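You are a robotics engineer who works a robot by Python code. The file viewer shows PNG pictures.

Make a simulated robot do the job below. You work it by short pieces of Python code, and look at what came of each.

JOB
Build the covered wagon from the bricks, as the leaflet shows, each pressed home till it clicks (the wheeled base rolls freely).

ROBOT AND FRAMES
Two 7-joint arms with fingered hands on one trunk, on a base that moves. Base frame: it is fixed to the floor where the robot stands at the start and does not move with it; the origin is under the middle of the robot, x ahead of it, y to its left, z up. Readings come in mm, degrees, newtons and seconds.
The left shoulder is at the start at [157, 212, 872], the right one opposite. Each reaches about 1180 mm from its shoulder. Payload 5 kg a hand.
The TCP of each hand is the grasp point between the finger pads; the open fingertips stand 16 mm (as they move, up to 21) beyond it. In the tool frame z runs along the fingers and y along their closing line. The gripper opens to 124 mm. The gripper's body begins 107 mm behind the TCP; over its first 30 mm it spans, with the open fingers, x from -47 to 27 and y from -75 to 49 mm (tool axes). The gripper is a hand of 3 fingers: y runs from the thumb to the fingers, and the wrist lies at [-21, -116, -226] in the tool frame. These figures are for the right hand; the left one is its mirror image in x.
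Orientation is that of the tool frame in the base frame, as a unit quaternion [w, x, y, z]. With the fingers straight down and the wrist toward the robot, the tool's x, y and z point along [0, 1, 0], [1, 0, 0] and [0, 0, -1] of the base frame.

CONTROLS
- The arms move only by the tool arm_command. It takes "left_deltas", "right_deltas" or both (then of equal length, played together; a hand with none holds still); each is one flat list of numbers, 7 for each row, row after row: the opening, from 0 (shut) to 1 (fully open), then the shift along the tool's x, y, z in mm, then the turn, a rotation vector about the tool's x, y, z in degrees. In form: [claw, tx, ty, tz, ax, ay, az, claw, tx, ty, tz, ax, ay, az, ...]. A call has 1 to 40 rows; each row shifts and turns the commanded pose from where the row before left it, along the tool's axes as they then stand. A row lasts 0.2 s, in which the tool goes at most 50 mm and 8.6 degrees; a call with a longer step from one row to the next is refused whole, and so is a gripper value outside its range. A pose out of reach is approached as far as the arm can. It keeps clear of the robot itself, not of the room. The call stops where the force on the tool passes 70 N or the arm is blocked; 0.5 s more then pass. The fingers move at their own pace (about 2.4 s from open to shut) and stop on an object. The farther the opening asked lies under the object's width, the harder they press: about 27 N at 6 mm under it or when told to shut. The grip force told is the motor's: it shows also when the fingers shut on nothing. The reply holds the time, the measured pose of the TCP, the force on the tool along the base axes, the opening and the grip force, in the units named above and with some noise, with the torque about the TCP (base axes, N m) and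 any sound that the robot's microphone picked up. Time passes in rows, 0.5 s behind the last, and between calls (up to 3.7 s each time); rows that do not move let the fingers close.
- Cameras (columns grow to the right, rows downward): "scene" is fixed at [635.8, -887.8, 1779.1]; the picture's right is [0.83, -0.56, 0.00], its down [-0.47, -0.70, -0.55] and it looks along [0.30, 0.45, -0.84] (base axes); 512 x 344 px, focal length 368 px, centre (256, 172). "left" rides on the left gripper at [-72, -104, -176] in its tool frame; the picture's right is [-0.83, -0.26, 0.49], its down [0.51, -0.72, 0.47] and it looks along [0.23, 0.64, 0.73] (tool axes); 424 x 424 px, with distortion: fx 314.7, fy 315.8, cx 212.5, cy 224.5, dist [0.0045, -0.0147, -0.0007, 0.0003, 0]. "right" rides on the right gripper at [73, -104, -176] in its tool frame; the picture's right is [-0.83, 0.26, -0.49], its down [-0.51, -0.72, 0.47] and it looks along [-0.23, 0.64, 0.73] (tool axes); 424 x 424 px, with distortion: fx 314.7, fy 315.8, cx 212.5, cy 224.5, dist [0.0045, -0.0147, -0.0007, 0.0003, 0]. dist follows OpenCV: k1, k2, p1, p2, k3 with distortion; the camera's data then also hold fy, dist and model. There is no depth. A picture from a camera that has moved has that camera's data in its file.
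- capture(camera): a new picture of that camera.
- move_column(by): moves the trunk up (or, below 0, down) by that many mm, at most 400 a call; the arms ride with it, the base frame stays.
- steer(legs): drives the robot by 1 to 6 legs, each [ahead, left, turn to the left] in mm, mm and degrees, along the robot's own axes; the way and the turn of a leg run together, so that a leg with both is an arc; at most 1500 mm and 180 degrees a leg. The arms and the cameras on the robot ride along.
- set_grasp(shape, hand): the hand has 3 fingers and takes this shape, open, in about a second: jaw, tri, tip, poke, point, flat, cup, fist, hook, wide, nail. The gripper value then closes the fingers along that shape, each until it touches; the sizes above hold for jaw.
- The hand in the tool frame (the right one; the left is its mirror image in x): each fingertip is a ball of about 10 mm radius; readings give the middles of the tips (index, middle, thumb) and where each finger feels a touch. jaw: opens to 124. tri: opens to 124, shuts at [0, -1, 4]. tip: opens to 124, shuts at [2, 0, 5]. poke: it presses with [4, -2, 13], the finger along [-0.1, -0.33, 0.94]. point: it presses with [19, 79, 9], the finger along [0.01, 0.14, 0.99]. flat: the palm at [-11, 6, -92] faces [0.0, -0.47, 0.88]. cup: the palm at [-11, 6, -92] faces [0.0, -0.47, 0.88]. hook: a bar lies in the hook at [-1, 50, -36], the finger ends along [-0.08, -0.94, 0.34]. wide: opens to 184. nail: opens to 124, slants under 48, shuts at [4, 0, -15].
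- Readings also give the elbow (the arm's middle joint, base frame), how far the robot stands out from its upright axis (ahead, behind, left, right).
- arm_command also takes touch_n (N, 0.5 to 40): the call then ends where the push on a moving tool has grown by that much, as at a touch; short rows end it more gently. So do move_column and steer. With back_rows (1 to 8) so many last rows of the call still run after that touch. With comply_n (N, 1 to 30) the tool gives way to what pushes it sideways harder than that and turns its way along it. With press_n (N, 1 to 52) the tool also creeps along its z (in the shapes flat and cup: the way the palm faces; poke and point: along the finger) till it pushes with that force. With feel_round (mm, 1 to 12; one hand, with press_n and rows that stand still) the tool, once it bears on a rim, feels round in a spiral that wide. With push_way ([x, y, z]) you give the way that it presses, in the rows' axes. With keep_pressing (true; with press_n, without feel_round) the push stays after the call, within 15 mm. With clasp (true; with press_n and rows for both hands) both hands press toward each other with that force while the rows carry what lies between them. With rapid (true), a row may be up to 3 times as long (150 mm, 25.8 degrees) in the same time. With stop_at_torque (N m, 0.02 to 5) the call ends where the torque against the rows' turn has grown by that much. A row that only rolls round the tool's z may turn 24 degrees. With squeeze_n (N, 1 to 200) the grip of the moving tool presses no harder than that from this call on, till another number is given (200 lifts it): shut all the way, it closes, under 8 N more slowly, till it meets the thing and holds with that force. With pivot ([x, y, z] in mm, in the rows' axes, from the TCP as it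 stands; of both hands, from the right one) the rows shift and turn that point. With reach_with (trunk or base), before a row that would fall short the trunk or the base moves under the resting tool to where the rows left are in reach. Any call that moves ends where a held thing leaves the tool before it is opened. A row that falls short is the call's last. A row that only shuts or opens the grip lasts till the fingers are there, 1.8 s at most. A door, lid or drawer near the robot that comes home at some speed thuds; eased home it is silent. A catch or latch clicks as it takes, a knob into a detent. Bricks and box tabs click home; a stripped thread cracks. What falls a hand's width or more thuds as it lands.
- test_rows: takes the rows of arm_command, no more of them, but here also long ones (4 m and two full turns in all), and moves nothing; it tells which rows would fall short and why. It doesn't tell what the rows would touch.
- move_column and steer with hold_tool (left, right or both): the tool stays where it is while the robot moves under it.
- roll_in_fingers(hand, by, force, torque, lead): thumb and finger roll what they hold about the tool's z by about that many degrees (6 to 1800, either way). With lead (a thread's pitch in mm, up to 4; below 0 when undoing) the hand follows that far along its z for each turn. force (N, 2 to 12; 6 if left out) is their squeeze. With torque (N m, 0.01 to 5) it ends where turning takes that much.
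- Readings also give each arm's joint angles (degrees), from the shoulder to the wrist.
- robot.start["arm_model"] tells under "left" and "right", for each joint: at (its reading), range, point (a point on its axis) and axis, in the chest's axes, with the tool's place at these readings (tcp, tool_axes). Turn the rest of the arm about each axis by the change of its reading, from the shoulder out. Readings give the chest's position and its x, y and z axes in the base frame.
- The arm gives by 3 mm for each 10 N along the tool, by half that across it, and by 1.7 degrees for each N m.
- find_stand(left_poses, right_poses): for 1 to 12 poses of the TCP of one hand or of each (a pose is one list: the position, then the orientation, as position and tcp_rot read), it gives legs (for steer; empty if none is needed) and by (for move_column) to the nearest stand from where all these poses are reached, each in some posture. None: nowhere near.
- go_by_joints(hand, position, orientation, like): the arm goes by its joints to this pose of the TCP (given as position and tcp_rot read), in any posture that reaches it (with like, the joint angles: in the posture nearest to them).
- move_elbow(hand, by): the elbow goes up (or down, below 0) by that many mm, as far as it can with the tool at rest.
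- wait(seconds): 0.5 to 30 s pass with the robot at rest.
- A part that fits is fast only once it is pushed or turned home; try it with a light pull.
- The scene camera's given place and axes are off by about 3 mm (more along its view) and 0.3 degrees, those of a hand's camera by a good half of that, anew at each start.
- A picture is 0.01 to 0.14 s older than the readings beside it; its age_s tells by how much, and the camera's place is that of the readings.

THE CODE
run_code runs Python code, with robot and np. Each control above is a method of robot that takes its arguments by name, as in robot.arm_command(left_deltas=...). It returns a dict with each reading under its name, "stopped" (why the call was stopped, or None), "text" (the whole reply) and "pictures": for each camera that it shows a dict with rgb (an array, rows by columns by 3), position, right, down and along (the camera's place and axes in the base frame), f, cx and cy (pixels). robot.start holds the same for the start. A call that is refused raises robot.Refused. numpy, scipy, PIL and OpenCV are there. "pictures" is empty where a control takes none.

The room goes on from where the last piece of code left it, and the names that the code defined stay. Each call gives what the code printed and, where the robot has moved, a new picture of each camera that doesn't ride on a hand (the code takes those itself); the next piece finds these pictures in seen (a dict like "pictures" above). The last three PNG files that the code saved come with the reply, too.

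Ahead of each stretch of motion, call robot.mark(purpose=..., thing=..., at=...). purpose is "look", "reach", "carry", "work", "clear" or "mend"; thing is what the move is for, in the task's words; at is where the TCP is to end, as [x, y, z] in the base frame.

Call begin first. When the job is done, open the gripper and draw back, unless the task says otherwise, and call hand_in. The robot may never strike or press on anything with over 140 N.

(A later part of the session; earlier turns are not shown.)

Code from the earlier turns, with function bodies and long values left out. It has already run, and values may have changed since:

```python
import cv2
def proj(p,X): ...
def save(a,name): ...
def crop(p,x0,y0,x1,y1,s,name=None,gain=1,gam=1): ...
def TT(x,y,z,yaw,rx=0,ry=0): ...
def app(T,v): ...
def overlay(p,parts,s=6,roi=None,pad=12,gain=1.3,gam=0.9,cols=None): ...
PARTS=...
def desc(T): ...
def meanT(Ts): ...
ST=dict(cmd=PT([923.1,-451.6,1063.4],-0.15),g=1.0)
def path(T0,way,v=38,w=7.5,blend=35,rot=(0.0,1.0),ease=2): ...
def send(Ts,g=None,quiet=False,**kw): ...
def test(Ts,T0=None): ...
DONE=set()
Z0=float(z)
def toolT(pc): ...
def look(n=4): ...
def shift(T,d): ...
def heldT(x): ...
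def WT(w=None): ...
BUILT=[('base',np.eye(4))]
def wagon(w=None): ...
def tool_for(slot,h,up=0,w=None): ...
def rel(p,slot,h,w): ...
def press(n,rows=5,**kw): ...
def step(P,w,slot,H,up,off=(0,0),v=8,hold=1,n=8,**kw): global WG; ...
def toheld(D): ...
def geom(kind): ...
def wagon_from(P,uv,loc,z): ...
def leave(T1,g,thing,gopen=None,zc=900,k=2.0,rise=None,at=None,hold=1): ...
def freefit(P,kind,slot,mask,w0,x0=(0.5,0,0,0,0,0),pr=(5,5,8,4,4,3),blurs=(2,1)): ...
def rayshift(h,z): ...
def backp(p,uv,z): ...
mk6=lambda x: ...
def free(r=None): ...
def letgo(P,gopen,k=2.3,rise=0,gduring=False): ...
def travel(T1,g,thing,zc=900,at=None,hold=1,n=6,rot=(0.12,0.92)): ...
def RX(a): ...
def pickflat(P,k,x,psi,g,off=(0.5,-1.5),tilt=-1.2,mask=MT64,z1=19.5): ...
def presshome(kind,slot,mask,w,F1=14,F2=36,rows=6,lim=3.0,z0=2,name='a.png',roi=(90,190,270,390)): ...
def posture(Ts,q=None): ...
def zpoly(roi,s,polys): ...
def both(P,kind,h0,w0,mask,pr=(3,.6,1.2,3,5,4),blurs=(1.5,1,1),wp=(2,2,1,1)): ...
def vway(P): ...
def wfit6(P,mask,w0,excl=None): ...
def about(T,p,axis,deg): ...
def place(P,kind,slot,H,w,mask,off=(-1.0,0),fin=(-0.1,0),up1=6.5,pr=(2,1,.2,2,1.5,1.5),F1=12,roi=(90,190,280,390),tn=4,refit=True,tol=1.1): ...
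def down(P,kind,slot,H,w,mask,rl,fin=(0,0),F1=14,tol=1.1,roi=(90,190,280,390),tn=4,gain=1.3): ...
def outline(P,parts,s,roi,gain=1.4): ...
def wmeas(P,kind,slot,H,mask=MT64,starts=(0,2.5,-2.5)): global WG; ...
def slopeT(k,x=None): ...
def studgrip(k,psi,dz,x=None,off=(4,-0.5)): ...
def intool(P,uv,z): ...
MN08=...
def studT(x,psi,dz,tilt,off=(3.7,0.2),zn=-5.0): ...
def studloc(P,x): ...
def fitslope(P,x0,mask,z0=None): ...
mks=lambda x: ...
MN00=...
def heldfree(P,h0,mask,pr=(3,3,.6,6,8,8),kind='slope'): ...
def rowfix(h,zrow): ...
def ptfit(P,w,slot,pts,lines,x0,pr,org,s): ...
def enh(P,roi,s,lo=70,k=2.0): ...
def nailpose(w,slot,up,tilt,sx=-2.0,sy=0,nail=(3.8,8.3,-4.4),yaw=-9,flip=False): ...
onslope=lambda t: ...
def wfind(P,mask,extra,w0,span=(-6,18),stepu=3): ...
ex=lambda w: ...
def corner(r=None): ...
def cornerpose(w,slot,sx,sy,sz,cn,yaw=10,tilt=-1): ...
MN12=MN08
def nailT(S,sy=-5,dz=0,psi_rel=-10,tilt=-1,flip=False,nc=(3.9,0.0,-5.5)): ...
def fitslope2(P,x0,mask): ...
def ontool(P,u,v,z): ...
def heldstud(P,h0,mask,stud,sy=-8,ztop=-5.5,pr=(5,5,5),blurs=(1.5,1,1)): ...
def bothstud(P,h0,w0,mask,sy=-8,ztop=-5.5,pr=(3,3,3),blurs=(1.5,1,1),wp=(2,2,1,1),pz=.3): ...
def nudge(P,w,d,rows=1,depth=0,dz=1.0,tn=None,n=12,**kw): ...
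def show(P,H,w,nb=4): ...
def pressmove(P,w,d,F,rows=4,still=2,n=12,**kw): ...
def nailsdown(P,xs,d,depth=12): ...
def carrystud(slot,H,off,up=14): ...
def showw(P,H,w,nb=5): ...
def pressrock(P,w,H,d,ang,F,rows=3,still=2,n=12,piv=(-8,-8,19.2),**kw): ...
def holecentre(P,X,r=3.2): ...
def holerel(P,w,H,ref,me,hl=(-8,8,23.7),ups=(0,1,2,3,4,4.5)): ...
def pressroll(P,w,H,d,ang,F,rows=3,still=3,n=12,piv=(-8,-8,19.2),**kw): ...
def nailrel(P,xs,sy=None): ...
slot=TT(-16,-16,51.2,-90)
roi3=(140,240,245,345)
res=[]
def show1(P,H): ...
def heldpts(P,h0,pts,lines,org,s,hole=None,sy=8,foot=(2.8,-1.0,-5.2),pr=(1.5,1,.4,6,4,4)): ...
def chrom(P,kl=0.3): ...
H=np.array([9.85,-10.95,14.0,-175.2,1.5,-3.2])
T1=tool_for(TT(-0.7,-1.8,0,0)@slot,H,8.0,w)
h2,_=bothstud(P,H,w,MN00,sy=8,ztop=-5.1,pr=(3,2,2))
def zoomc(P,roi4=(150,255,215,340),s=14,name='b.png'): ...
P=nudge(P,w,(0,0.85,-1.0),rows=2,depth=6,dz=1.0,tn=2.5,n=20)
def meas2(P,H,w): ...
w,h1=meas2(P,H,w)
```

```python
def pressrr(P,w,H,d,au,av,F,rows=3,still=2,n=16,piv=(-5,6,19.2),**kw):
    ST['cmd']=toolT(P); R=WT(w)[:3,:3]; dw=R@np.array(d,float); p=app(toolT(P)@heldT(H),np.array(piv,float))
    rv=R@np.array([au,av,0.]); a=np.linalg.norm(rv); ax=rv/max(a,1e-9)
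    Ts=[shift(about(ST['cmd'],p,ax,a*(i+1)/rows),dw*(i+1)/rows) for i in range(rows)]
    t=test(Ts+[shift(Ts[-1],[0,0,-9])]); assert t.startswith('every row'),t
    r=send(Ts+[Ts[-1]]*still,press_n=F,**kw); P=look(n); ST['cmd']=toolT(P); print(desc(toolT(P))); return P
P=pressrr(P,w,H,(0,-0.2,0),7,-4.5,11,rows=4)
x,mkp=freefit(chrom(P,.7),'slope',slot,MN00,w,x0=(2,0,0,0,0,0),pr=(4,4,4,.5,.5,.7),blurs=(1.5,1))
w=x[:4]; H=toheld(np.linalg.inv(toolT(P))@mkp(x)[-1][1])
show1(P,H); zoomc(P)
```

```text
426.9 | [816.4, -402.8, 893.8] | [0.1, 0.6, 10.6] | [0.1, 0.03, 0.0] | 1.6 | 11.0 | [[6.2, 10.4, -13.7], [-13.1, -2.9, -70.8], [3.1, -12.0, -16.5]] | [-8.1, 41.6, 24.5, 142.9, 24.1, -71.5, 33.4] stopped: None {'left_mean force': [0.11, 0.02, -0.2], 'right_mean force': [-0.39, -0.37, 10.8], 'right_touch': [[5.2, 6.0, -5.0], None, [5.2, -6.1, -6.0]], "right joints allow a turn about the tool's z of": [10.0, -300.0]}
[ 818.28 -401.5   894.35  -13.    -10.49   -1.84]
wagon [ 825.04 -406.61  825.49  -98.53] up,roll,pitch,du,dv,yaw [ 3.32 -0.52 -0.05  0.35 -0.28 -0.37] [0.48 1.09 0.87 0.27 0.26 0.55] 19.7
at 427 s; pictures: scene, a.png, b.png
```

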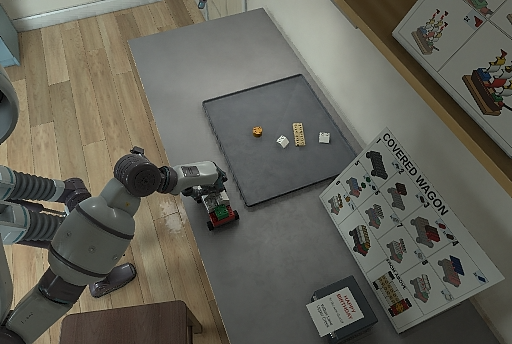

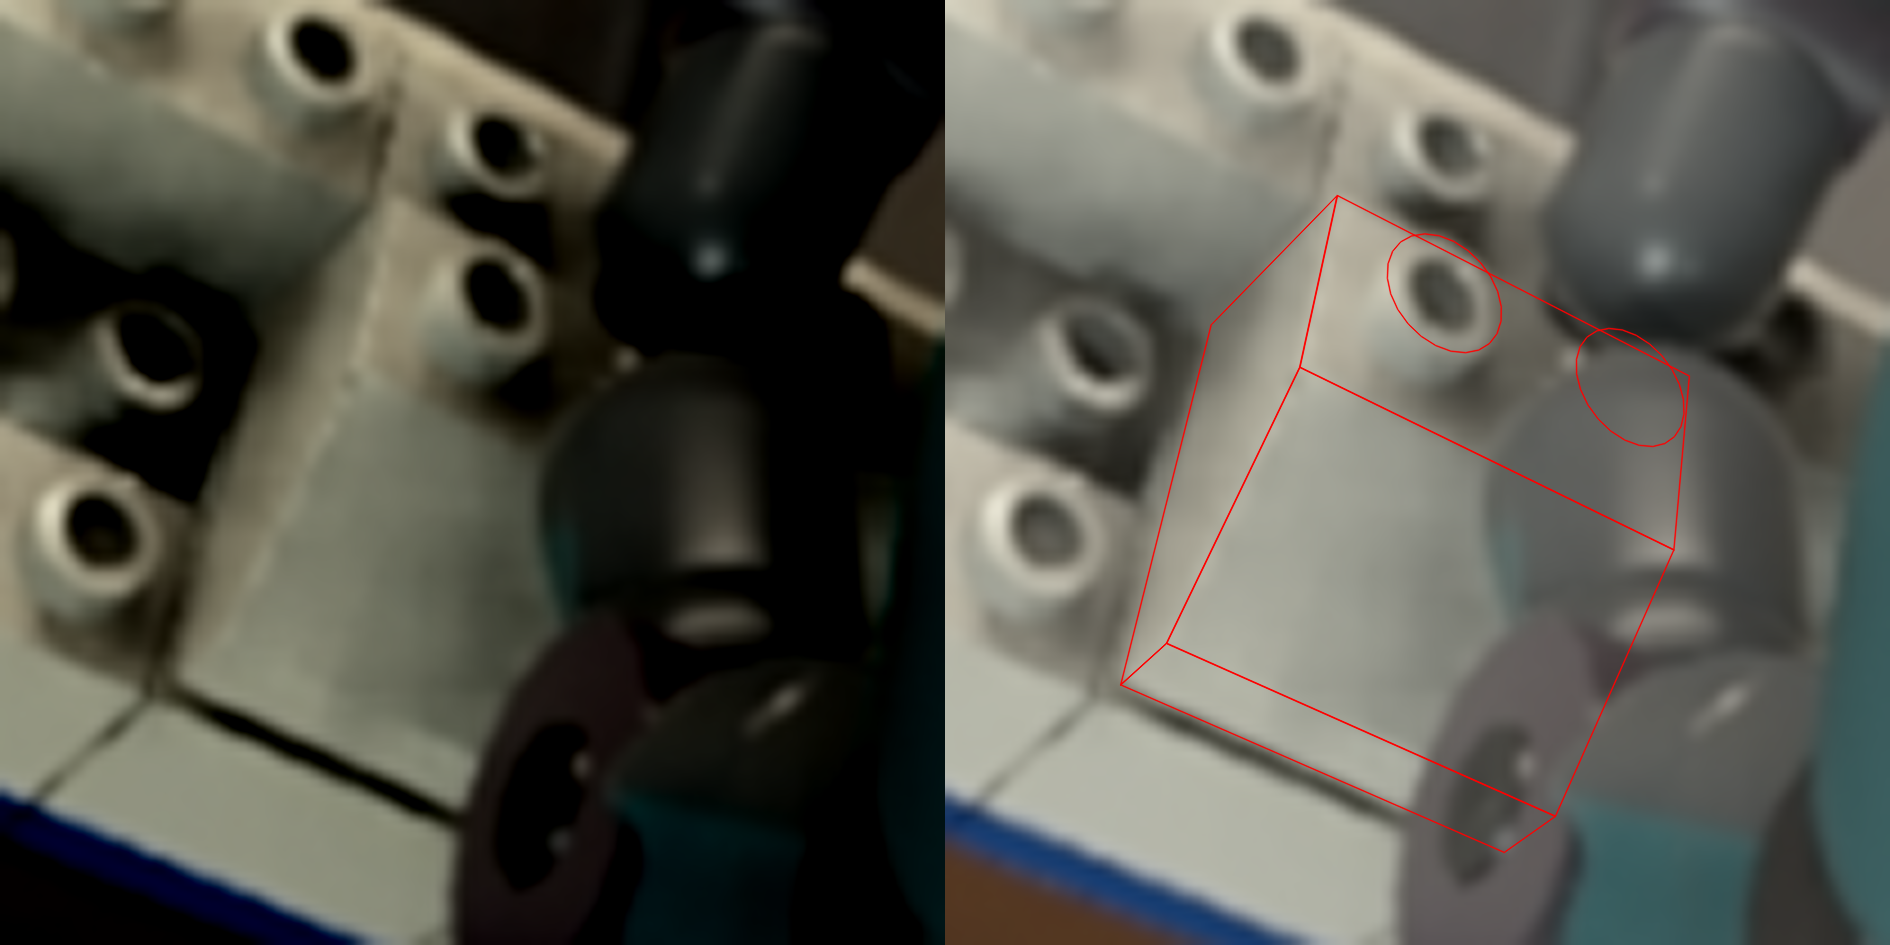

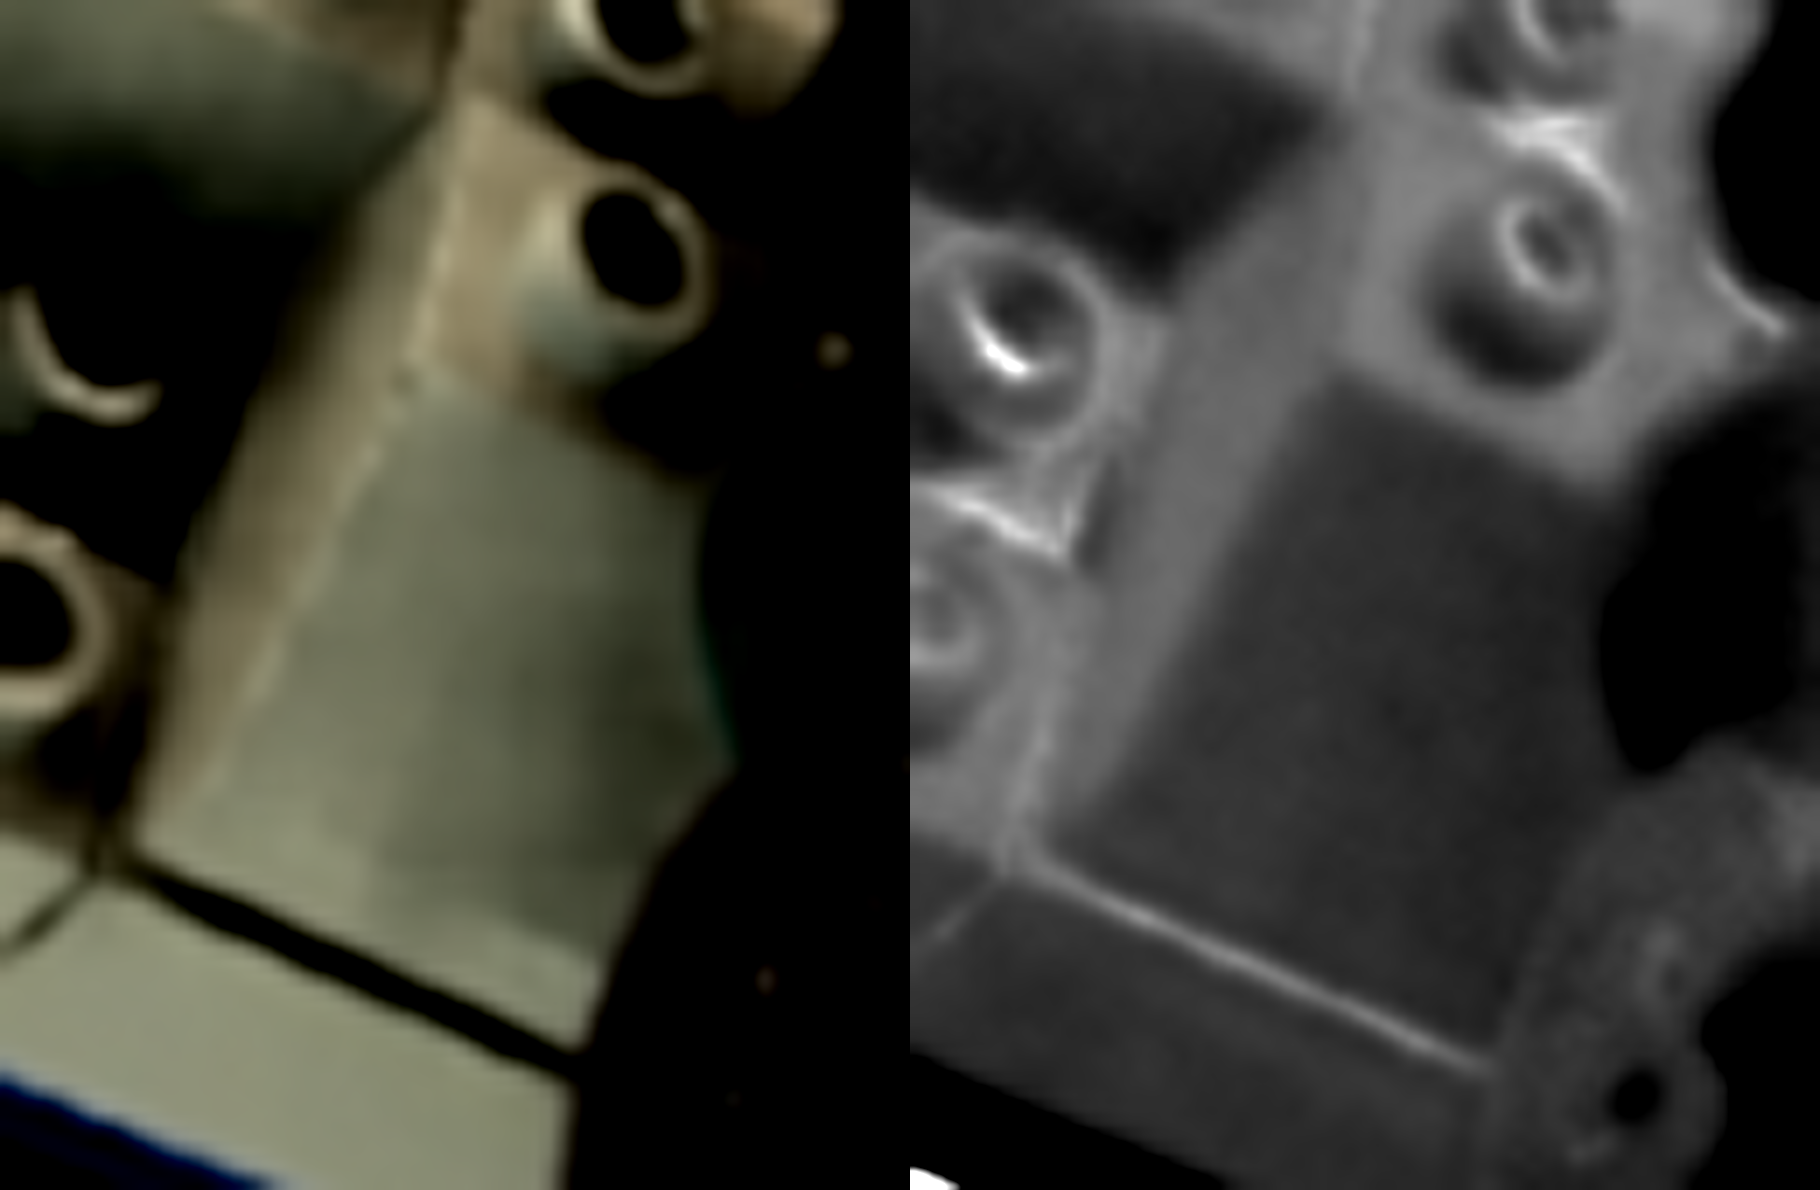

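```python
P=pressrr(P,w,H,(0,0,0),4,0,24,rows=3,still=3)
x,mkp=freefit(chrom(P,.7),'slope',slot,MN00,w,x0=(1,0,0,0,0,0),pr=(4,4,4,.5,.5,.7),blurs=(1.5,1))
w=x[:4]; H=toheld(np.linalg.inv(toolT(P))@mkp(x)[-1][1])
show1(P,H)
```

```text
428.4 | [818.0, -402.5, 893.5] | [-5.3, 1.2, 22.1] | [0.19, -0.04, 0.03] | 3.2 | 11.1 | [[6.2, 10.4, -13.7], [-13.1, -2.9, -70.8], [3.0, -12.0, -16.8]] | [-10.0, 38.3, 24.8, 143.3, 20.1, -66.0, 32.7] stopped: None {'left_mean force': [-0.12, 0.19, 0.0], 'right_mean force': [-4.14, 0.69, 21.75], 'right_touch': [[3.9, 8.4, -5.8], None, [6.9, -6.5, -7.8]], "right joints allow a turn about the tool's z of": [10.0, -310.0]}
[ 818.93 -401.75  893.27  -13.31  -14.93   -1.3 ]
wagon [ 825.18 -407.05  825.33  -98.76] up,roll,pitch,du,dv,yaw [ 2.9   0.26 -0.92  0.38 -0.22 -0.22] [0.47 1.3  0.92 0.29 0.34 0.53] 22.8
at 428 s; pictures: scene, a.png
```

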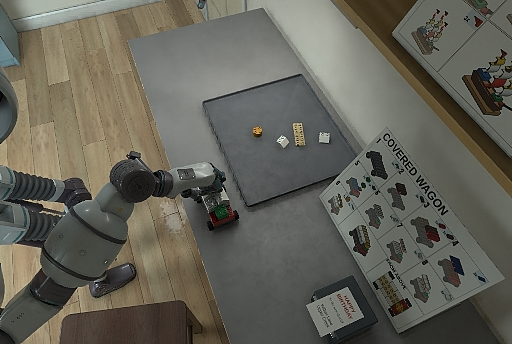

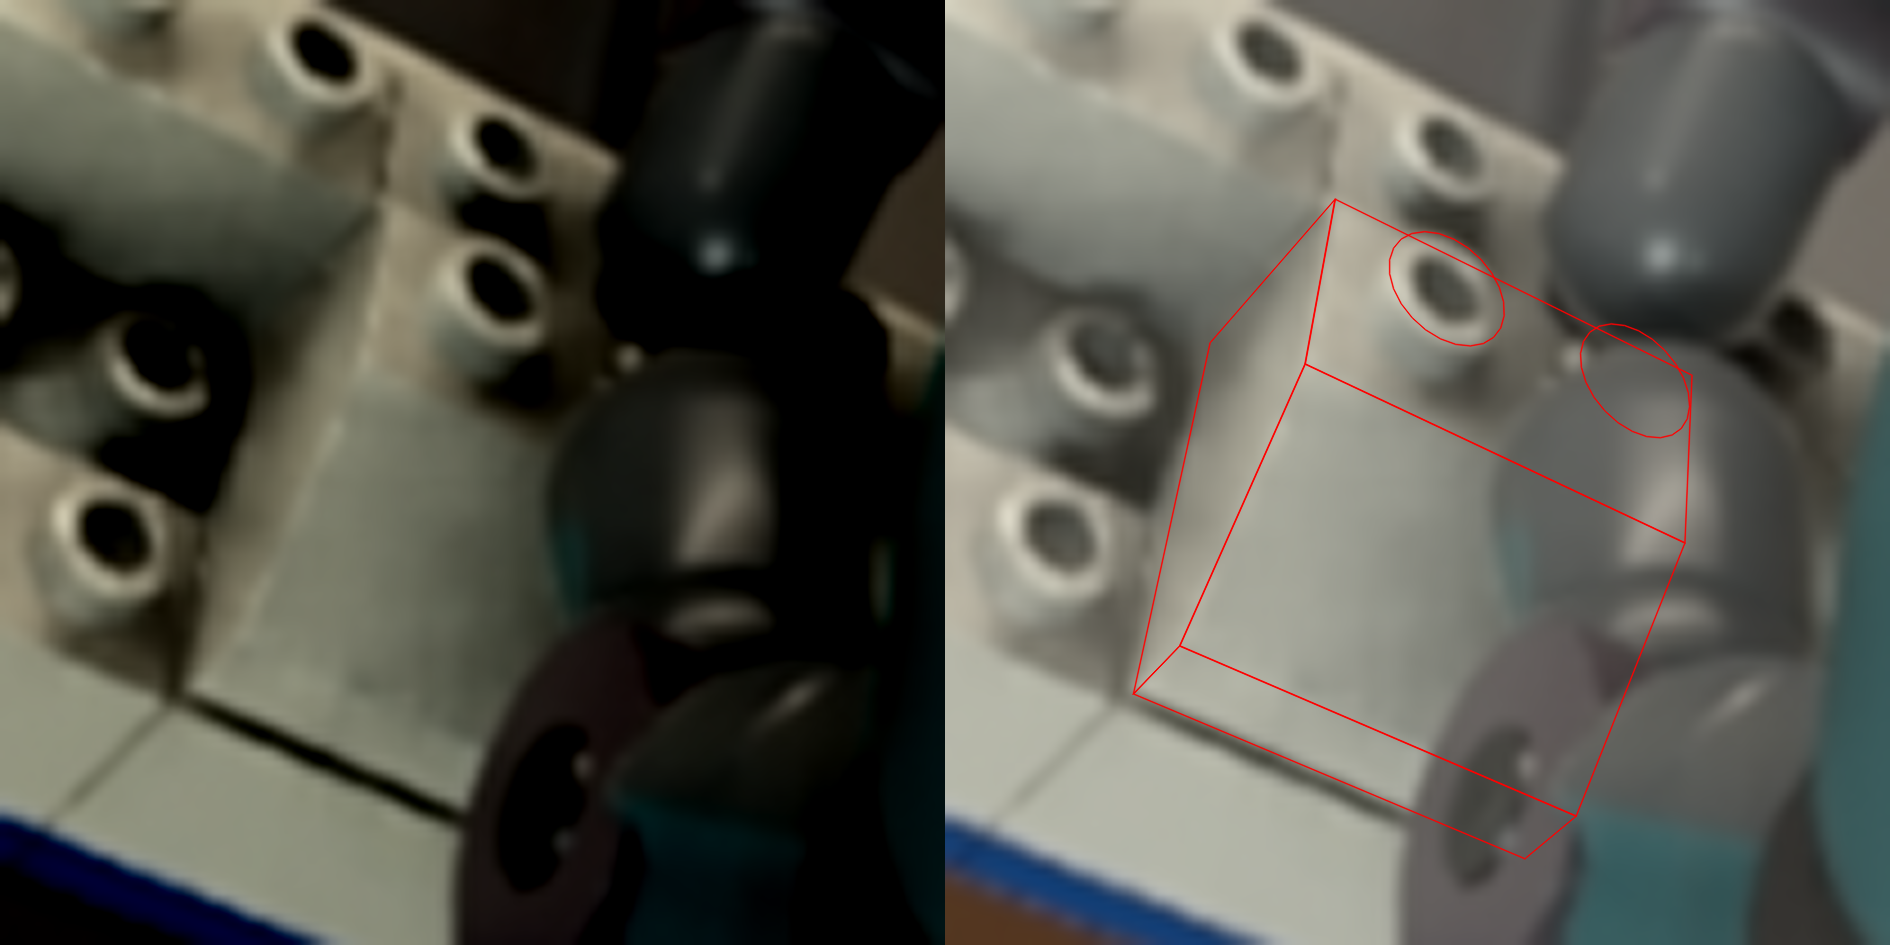

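```python
def release_for_thumb(P,g=0.13):
    F=ST['r']['right_contact_force']; cur=meanT([toolT(P),P['read']]); d=np.array([F[0]*.15,F[1]*.15,F[2]/2.3])
    ST['cmd']=shift(cur,-d); Ts=[shift(cur,-d*f) for f in (.55,.2,-.05)]; c=Ts[-1]
    Ts+=[c,shift(c,[0,0,1.5]),shift(c,[0,0,3])]
    r=send(Ts,g=[0,0,0,g,g,g]); P=look(16); ST['cmd']=toolT(P); return P
P=release_for_thumb(P)
x,mkp=freefit(chrom(P,.7),'slope',slot,MN12,w,x0=(3,0,0,0,0,0),pr=(4,4,4,.5,.5,.7),blurs=(1.5,1))
w=x[:4]; H=toheld(np.linalg.inv(toolT(P))@mkp(x)[-1][1])
def thumbnail(r=None):
    r=ST['r'] if r is None else r; return np.array(r['right_fingertips'][2])+[0.9,6.9,10.8]
print('thumb nail on slope',onslope(thumbnail()),'index tip',onslope(ST['r']['right_fingertips'][0]),free())
show1(P,H)
```

```text
430.7 | [820.3, -403.8, 895.8] | [0.3, 0.5, -0.3] | [-0.01, 0.01, -0.01] | 18.8 | 0.0 | [[5.0, 17.8, -13.8], [-13.5, -4.0, -56.7], [3.2, -18.9, -16.0]] | [-9.6, 38.8, 25.1, 143.5, 20.7, -67.2, 32.8] stopped: None {"right joints allow a turn about the tool's z of": [0.0, -300.0]}
wagon [ 824.2  -409.81  824.64  -98.79] up,roll,pitch,du,dv,yaw [ 3.35  1.59 -0.82  0.46  0.01 -0.19] [0.58 1.34 0.95 0.25 0.39 0.53] 22.3
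thumb nail on slope [ 2.8  5.4 22.6] index tip [-24.    6.4  38.3] True
at 431 s; pictures: scene, a.png
```

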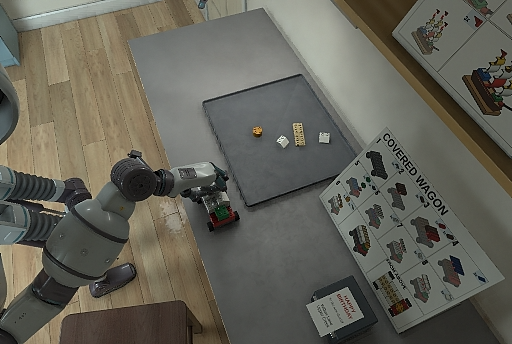

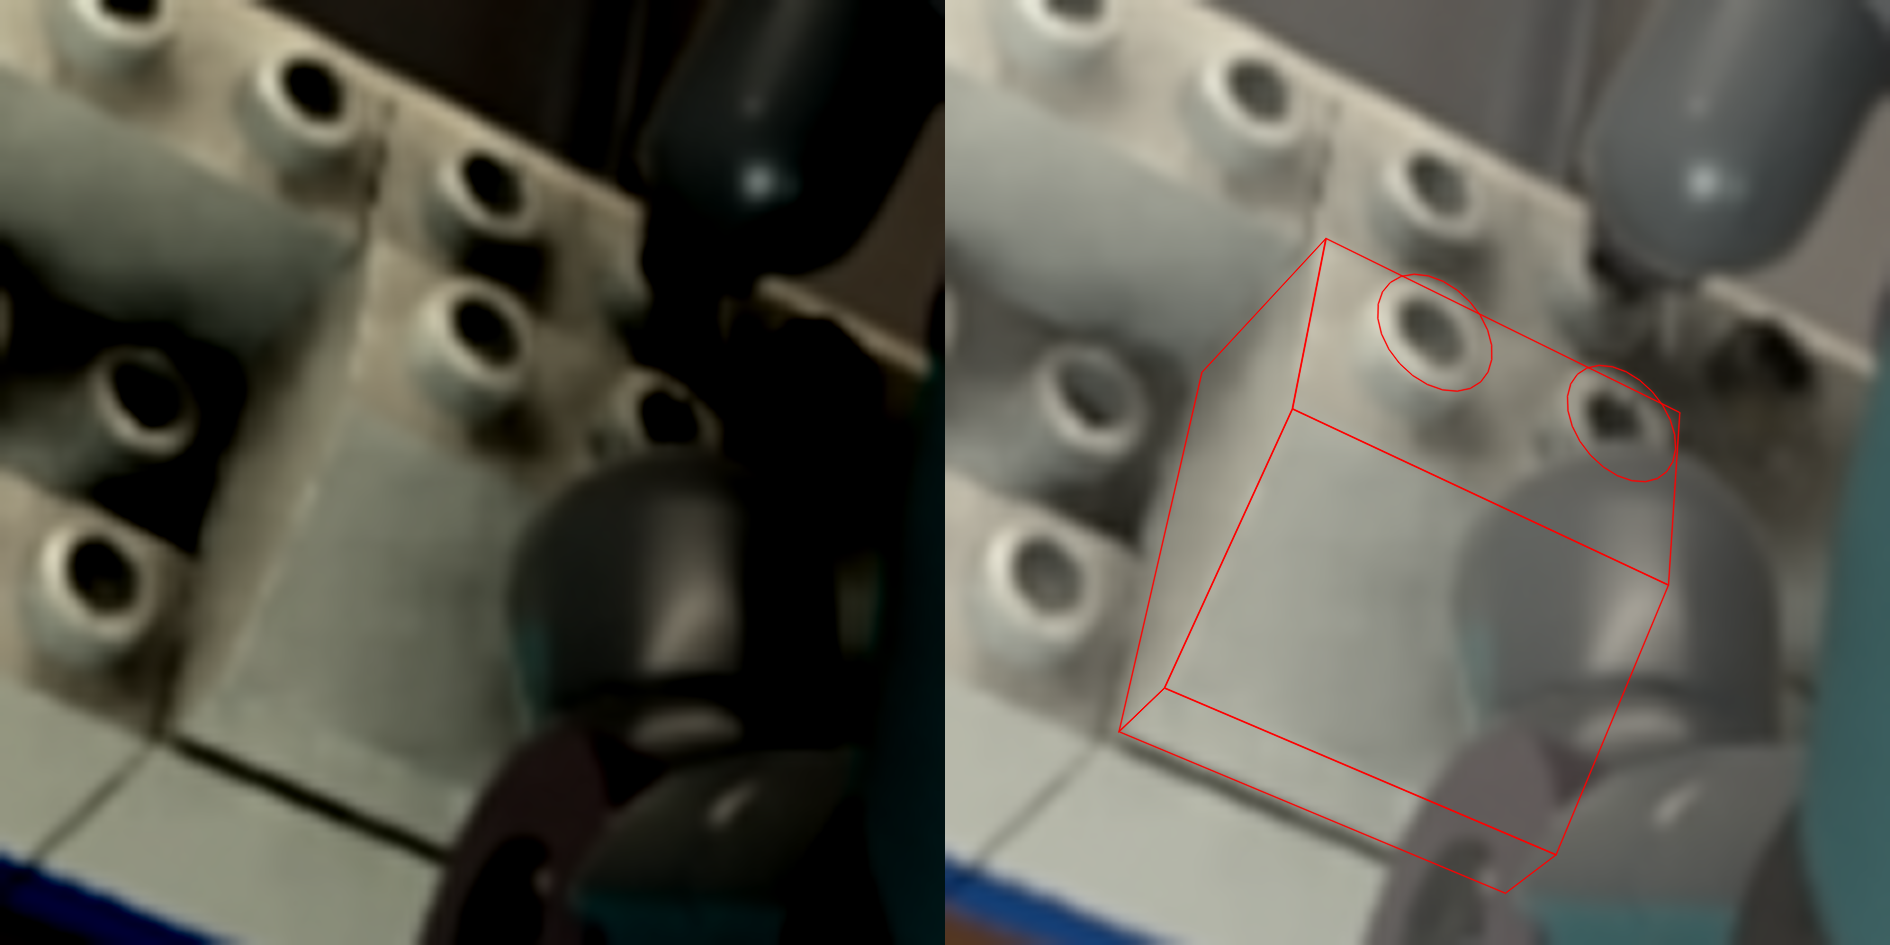

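```python
def thumbpress(P,w,F=22,aim=(-1.0,1.5),rows=7):
    q=np.array((np.linalg.inv(WT(w)@slot)@toolT(P)@[*thumbnail(),1])[:3]); d=(WT(w)@slot)[:3,:3]@[aim[0]-q[0],aim[1]-q[1],0]
    ST['cmd']=toolT(P); c=ST['cmd']
    Ts=[shift(c,d*.15+[0,0,1.2]),shift(c,d*.6+[0,0,1.8]),shift(c,d+[0,0,1.2])]
    robot.mark(purpose="work",thing="white slope",at=(c[:3,3]+d-[0,0,4]).round().tolist())
    r=send(Ts,quiet=True); print(r['right_position'],r['right_contact_force'],r.get('right_touch'))
    P=look(4); print('thumb nail',(np.linalg.inv(WT(w)@slot)@toolT(P)@[*thumbnail(),1])[:3].round(1))
    r=press(F,rows,push_way=vway(P)); P=look(16); ST['cmd']=toolT(P)
    print('touch on slope',[None if t is None else (np.linalg.inv(WT(w)@slot)@toolT(P)@[*t,1])[:3].round(1) for t in r.get('right_touch') or []],r.get('heard')); return P
P=thumbpress(P,w)
x,mkp=freefit(chrom(P,.7),'slope',slot,MN12,w,x0=(0.5,0,0,0,0,0),pr=(4,4,4,.5,.5,.7),blurs=(1.5,1))
w=x[:4]; H=toheld(np.linalg.inv(toolT(P))@mkp(x)[-1][1]); show1(P,H)
```

```text
[823.3, -401.0, 896.2] [-0.3, 0.6, -0.2] None
thumb nail [-2.   1.6 22. ]
433.5 | [822.2, -399.1, 891.6] | [-3.3, 0.8, 24.4] | [0.23, 0.04, 0.04] | 17.1 | 0.0 | [[5.1, 17.3, -14.9], [-13.5, -4.0, -56.7], [2.7, -16.5, -17.1]] | [-8.9, 38.4, 23.8, 143.0, 19.7, -66.7, 32.9] stopped: None {'left_mean force': [0.1, -0.04, -0.02], 'right_mean force': [-2.9, 0.49, 17.12], 'right_touch': [[4.4, 12.3, -6.4], None, [10.1, -11.6, -8.3]], "right joints allow a turn about the tool's z of": [20.0, -310.0]}
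touch on slope [array([-23.7,   2.6,  24.9]), None, array([-0.7, -5.1, 20.6])] None
wagon [ 824.44 -409.53  825.18  -98.74] up,roll,pitch,du,dv,yaw [ 3.6   5.78 -4.78  0.75  0.1  -0.15] [0.48 1.15 0.89 0.25 0.4  0.59] 25.2
at 434 s; pictures: scene, a.png
```

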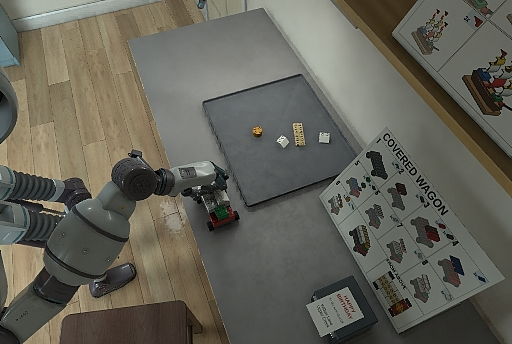

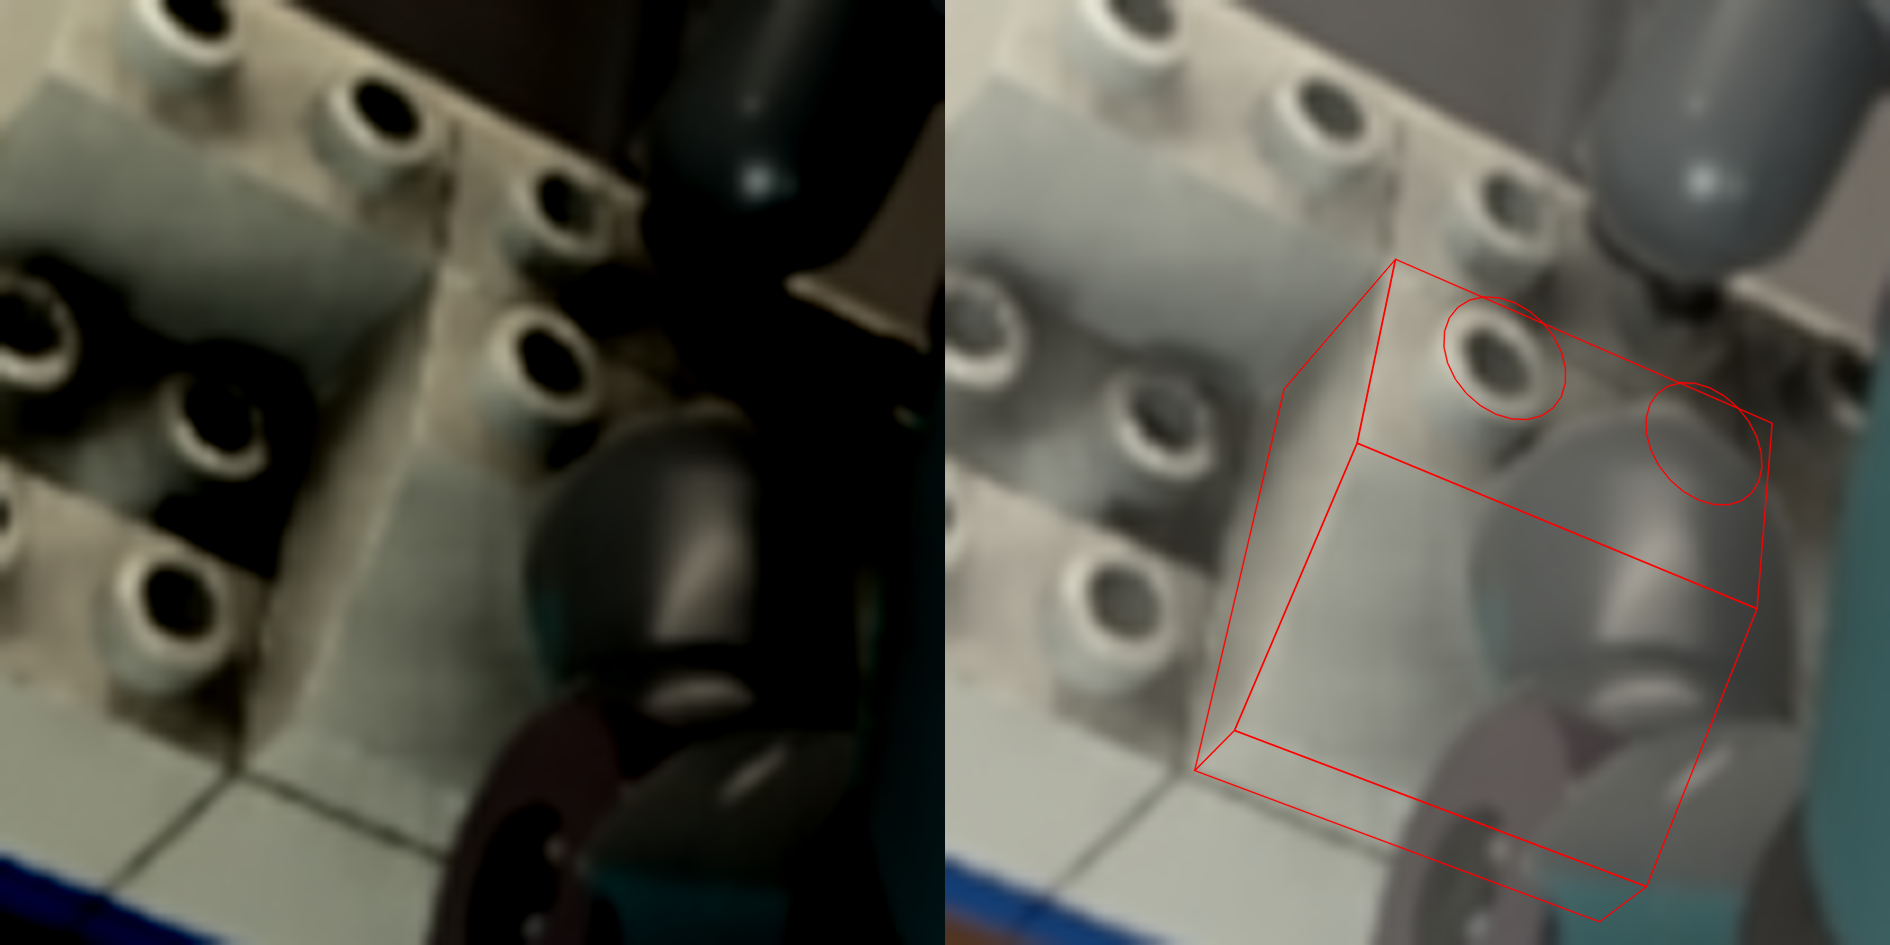

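```python
robot.mark(purpose="work",thing="white slope",at=[826,-405,891])
F=ST['r']['right_contact_force']; cur=meanT([toolT(P),P['read']]); d=np.array([F[0]*.15,F[1]*.15,F[2]/2.3])
ST['cmd']=shift(cur,-d); Ts=[shift(cur,-d*f) for f in (.5,.1)]
mv=WT(w)[:3,:3]@np.array([4.0,2.5,0])
Ts+=[shift(cur,[0,0,3.5]),shift(cur,mv*.3+[0,0,6]),shift(cur,mv*.7+[0,0,7]),shift(cur,mv+[0,0,7]),shift(cur,mv+[0,0,7])]
r=send(Ts,g=[.13,.13,.13,.22,.22,.22,.22]); P=look(16); ST['cmd']=toolT(P)
MN22=MN12&zpoly(roi3,9,[[(430,560),(520,430),(945,430),(945,945),(330,945)]])
x,mkp=freefit(chrom(P,.7),'slope',slot,MN22,w,x0=(2,2,-2,0,0,0),pr=(3,4,4,.5,.5,.7),blurs=(1.5,1))
w=x[:4]; H=toheld(np.linalg.inv(toolT(P))@mkp(x)[-1][1])
print('thumb nail on slope',onslope(thumbnail()),'index tip',onslope(ST['r']['right_fingertips'][0]),free())
show1(P,H); zoomc(P,(150,255,230,350),11)
```

```text
435.4 | [826.2, -403.6, 898.6] | [0.3, 1.1, 0.9] | [0.01, -0.01, 0.01] | 28.3 | 0.0 | [[3.4, 23.7, -15.2], [-13.5, -4.0, -56.7], [2.7, -24.3, -15.6]] | [-8.4, 39.3, 24.6, 143.1, 20.9, -67.9, 32.8] stopped: None {"right joints allow a turn about the tool's z of": [0.0, -310.0], 'heard': 'click'}
wagon [ 824.19 -410.59  824.93  -98.77] up,roll,pitch,du,dv,yaw [ 3.2   4.27 -3.73  0.42 -0.38 -0.22] [0.55 1.35 1.06 0.37 0.37 0.57] 36.2
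thumb nail on slope [ 0.7  3.7 21.8] index tip [-36.4   6.6  42.2] True
at 435 s; pictures: scene, a.png, b.png
```

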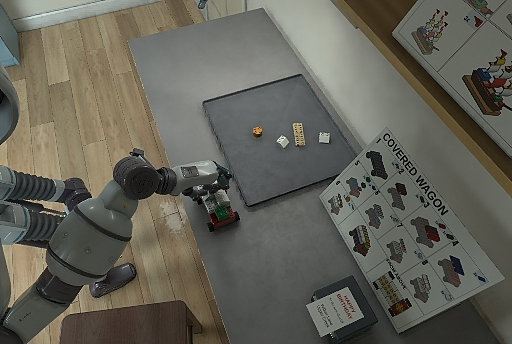

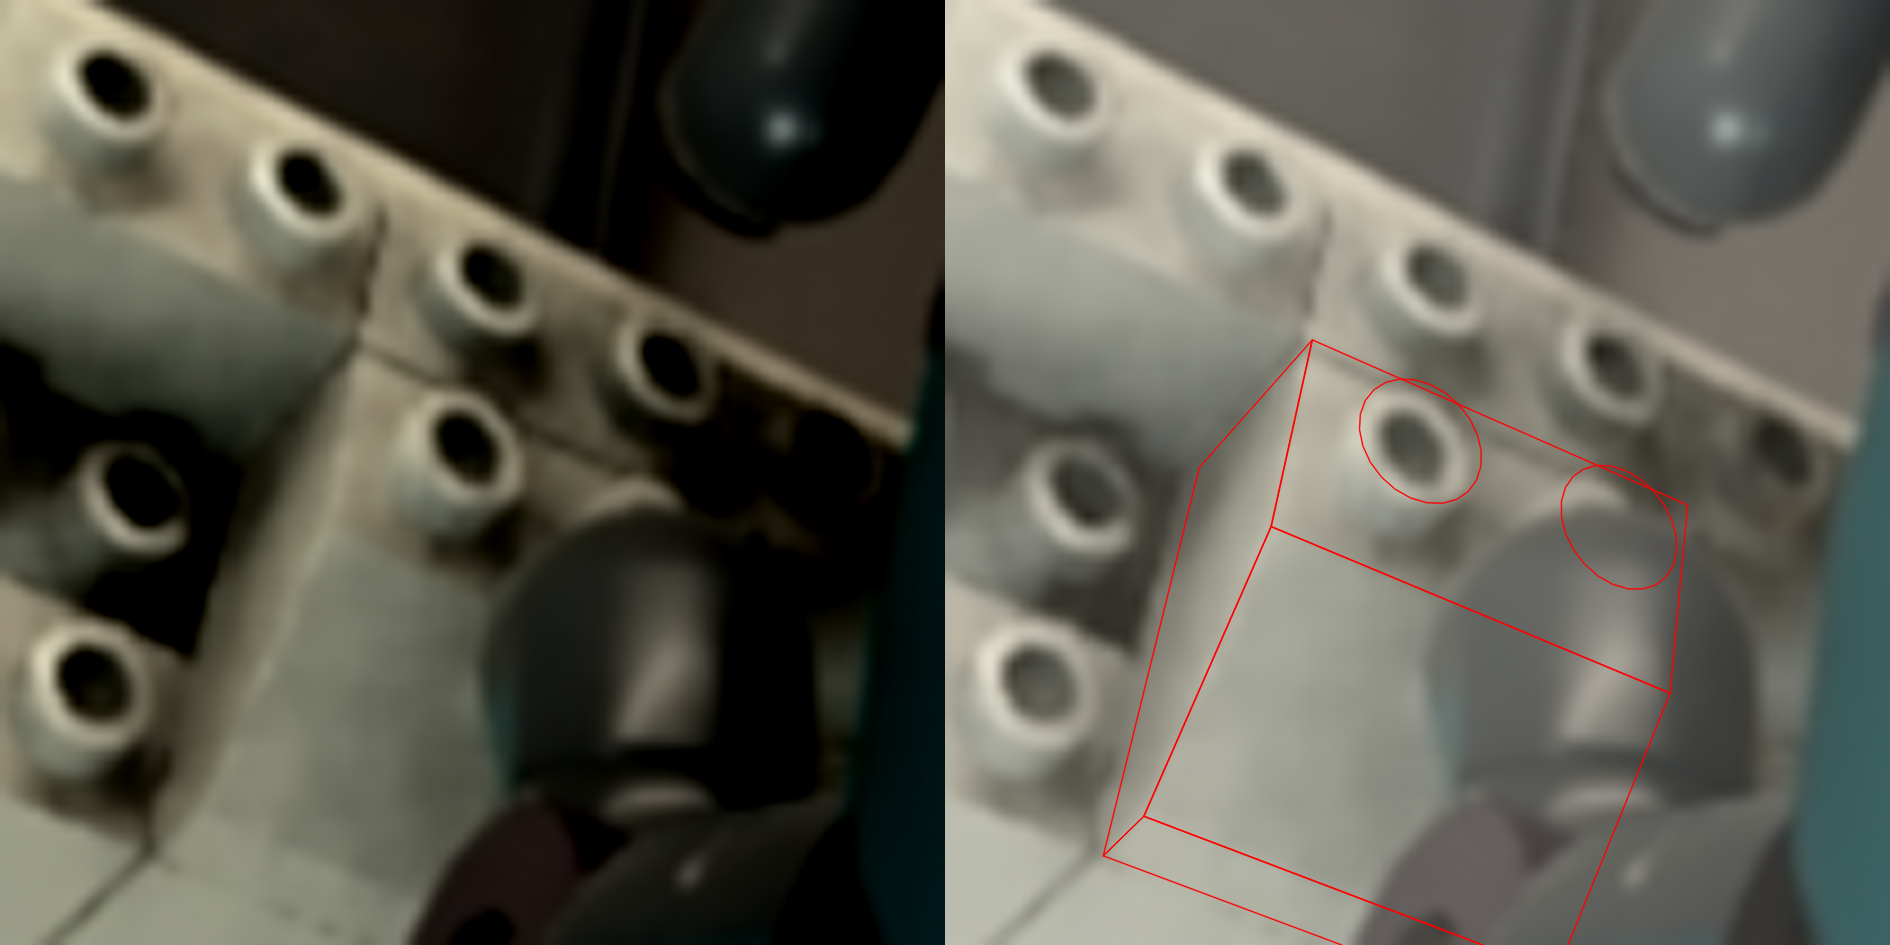

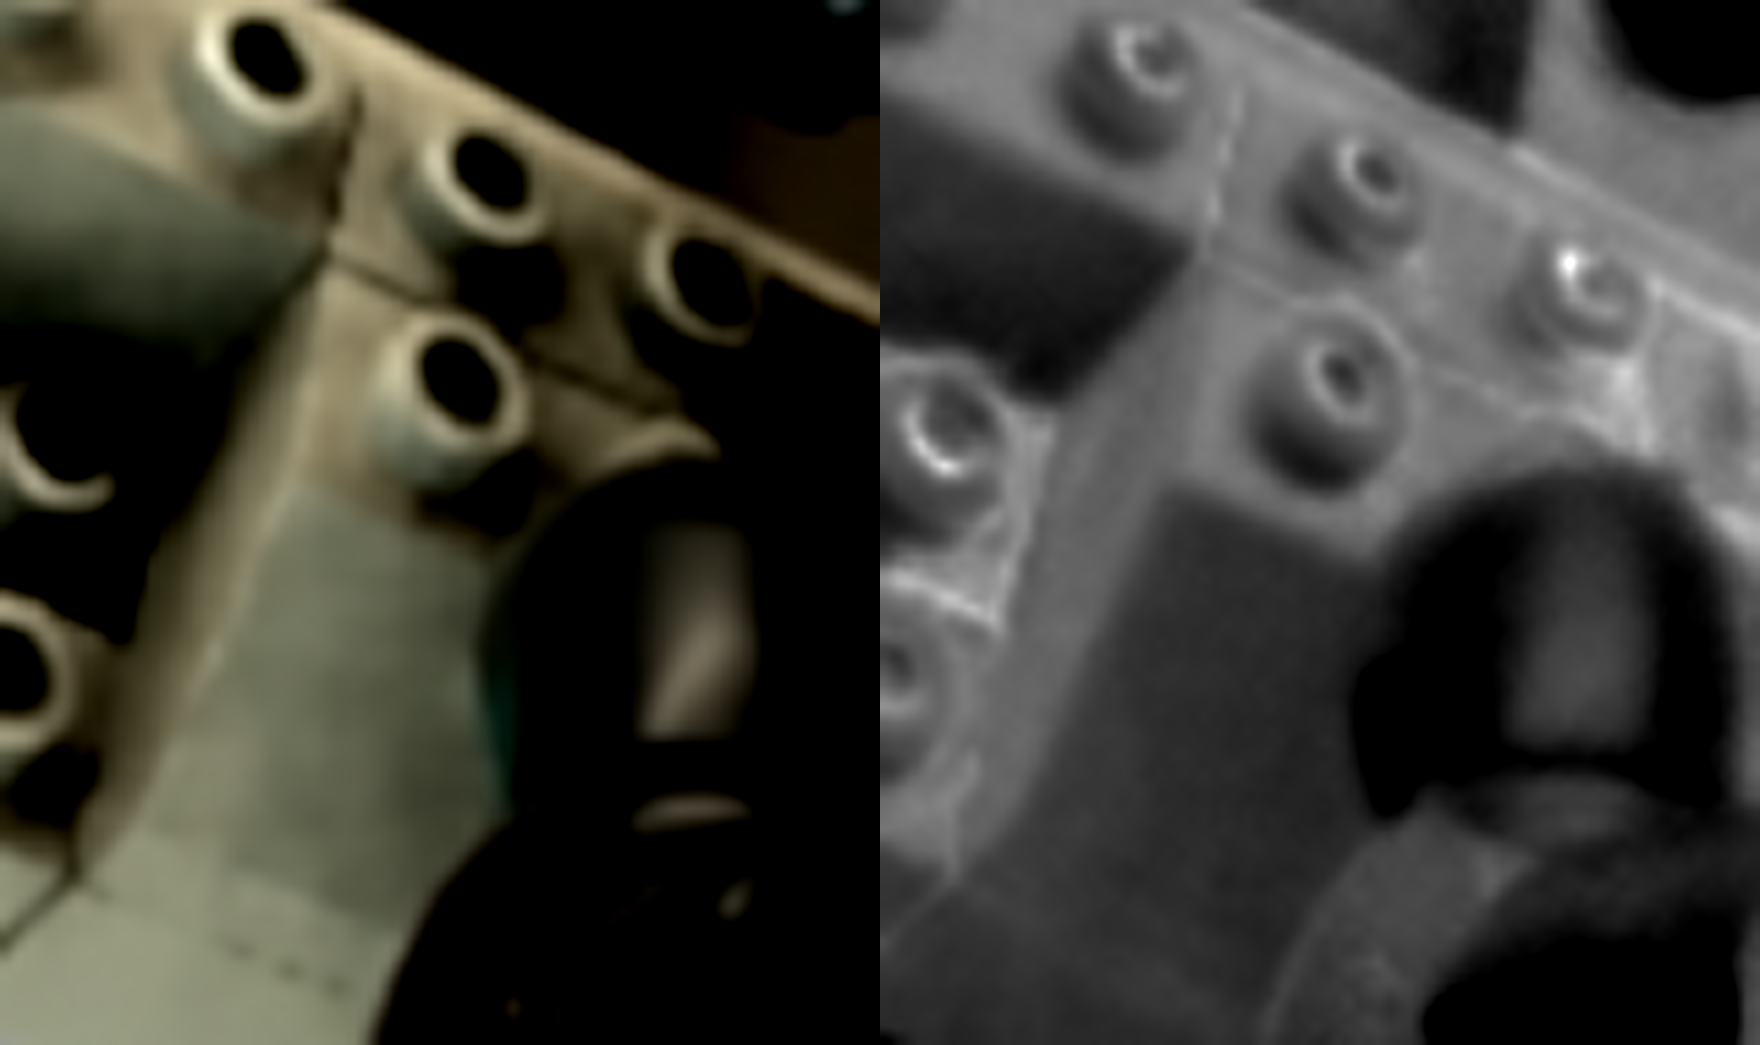

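```python
B2=BUILT+[('slope',slot)]
BUILT.append(('slope',slot)); DONE.add('s5')
w=wfind(P,MN22,None,[824.3,-410.5,825.8,-98.8],span=(-3,3)); WG=w.copy(); print(w.round(2))
for X in [(-56,8,74.9),(-40,8,74.9),(-24,8,74.9),(-8,8,74.9),(-24,-8,74.9),(-40,-8,55.7),(-40,-24,55.7)]:
    c,q=holecentre(P,app(WT(w),np.array(X,float))); print(X,(c-q).round(2))
print('1 mm up moves a stud by',(proj(P,app(WT(w),np.array([[-24,-8,75.9]])))-proj(P,app(WT(w),np.array([[-24,-8,74.9]])))).round(2))
save(overlay(P,wagon(w)[-4:],8,roi=(120,230,250,360),gain=1.2),'a.png')
```

```text
[(9.5, [823.9, -410.4]), (13.0, [823.5, -411.2]), (13.5, [823.7, -409.2])]
[ 823.86 -410.45  825.78  -98.72]
(-56, 8, 74.9) [0.08 0.44]
(-40, 8, 74.9) [-0.13  0.33]
(-24, 8, 74.9) [-0.16  0.31]
(-8, 8, 74.9) [1.77 2.47]
(-24, -8, 74.9) [ 0.24 -0.42]
(-40, -8, 55.7) [ 2.16 -1.61]
(-40, -24, 55.7) [-0.04  0.46]
1 mm up moves a stud by [[ 0.85 -0.82]]
at 435 s; pictures: a.png
```

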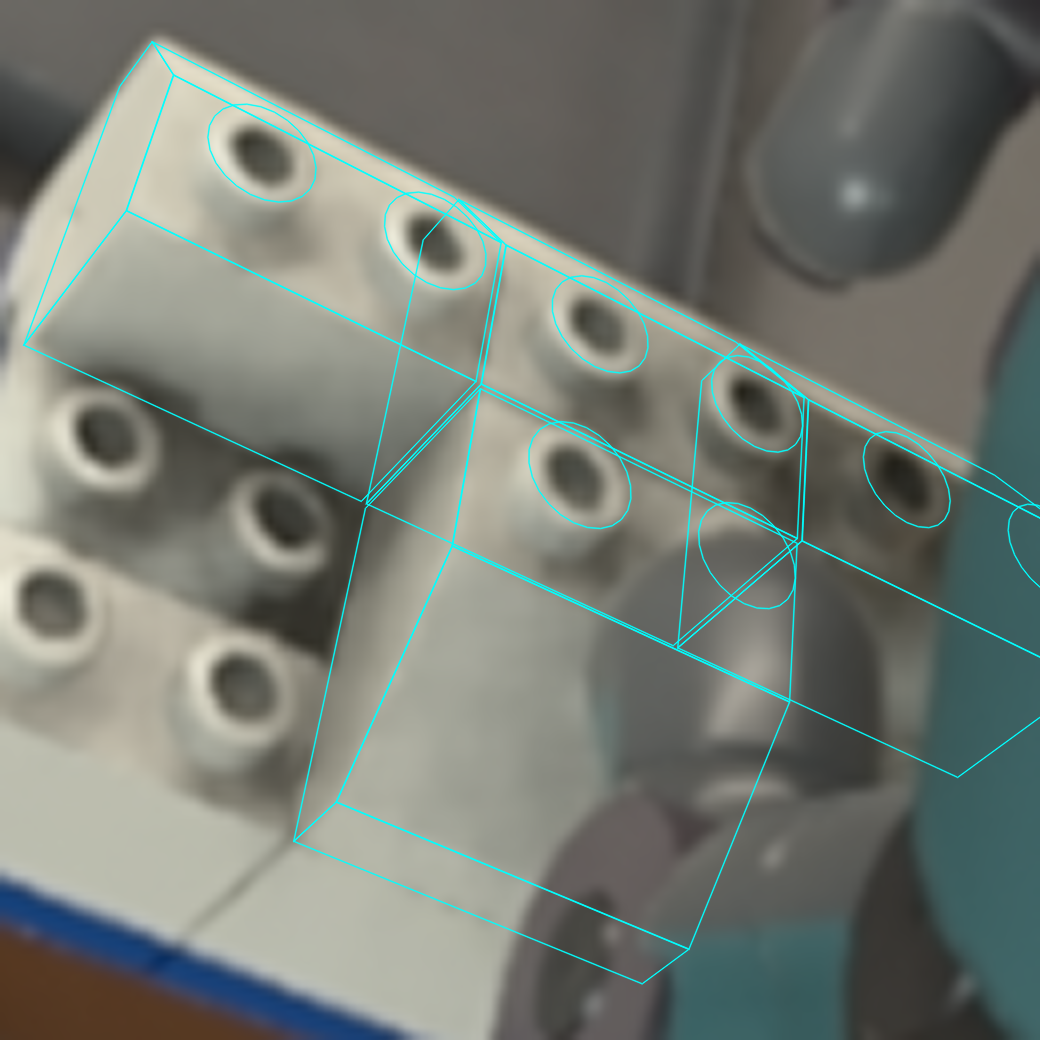

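```python
k='s3'; v=PARTS[k]; S=TT(v[1],v[2],Z0,v[3])
T1=nailT(S,sy=5,dz=17,flip=True,tilt=-5)
print(desc(T1))
robot.mark(purpose="clear",thing="white slope",at=[826,-404,925])
P=travel(T1,0.06,'white slope',zc=930,at=nailT(S,sy=5,flip=True)[:3,3],n=10)
print(ST['r']['right_fingertips'],ST['r']['right_elbow'])
xs=fitslope2(P,[v[1],v[2],Z0,v[3]],MN08)
save(np.hstack([crop(P,0,0,424,424,2,gain=1.3),cv2.resize(overlay(P,[('slope',TT(*xs))],6,roi=(130,200,280,350),gain=1.3),(848,848))]),'a.png')
```

```text
[1135.33 -310.51  834.97   99.53   -5.     -0.  ]
None None None [0.0, 0.2, 0.2] [-6.4, 41.1, 25.5, 143.9, 23.0, -70.9, 33.5] aim [1135.3 -310.5  835.    99.5   -5.    -0. ] is [ 831.9 -404.9  919.4  -13.4  -14.4   -1.7]
[[3.4, 23.7, -15.2], [-13.5, -4.0, -56.7], [2.7, -24.3, -15.6]] [268.7, -504.6, 949.9]
slope [1132.05 -322.65  804.34  -71.94] 6.6 nails [ -11.15 -310.01  101.  ] by scale [ -13.91 -310.03  101.01] 0.16
at 436 s; pictures: scene, a.png
```

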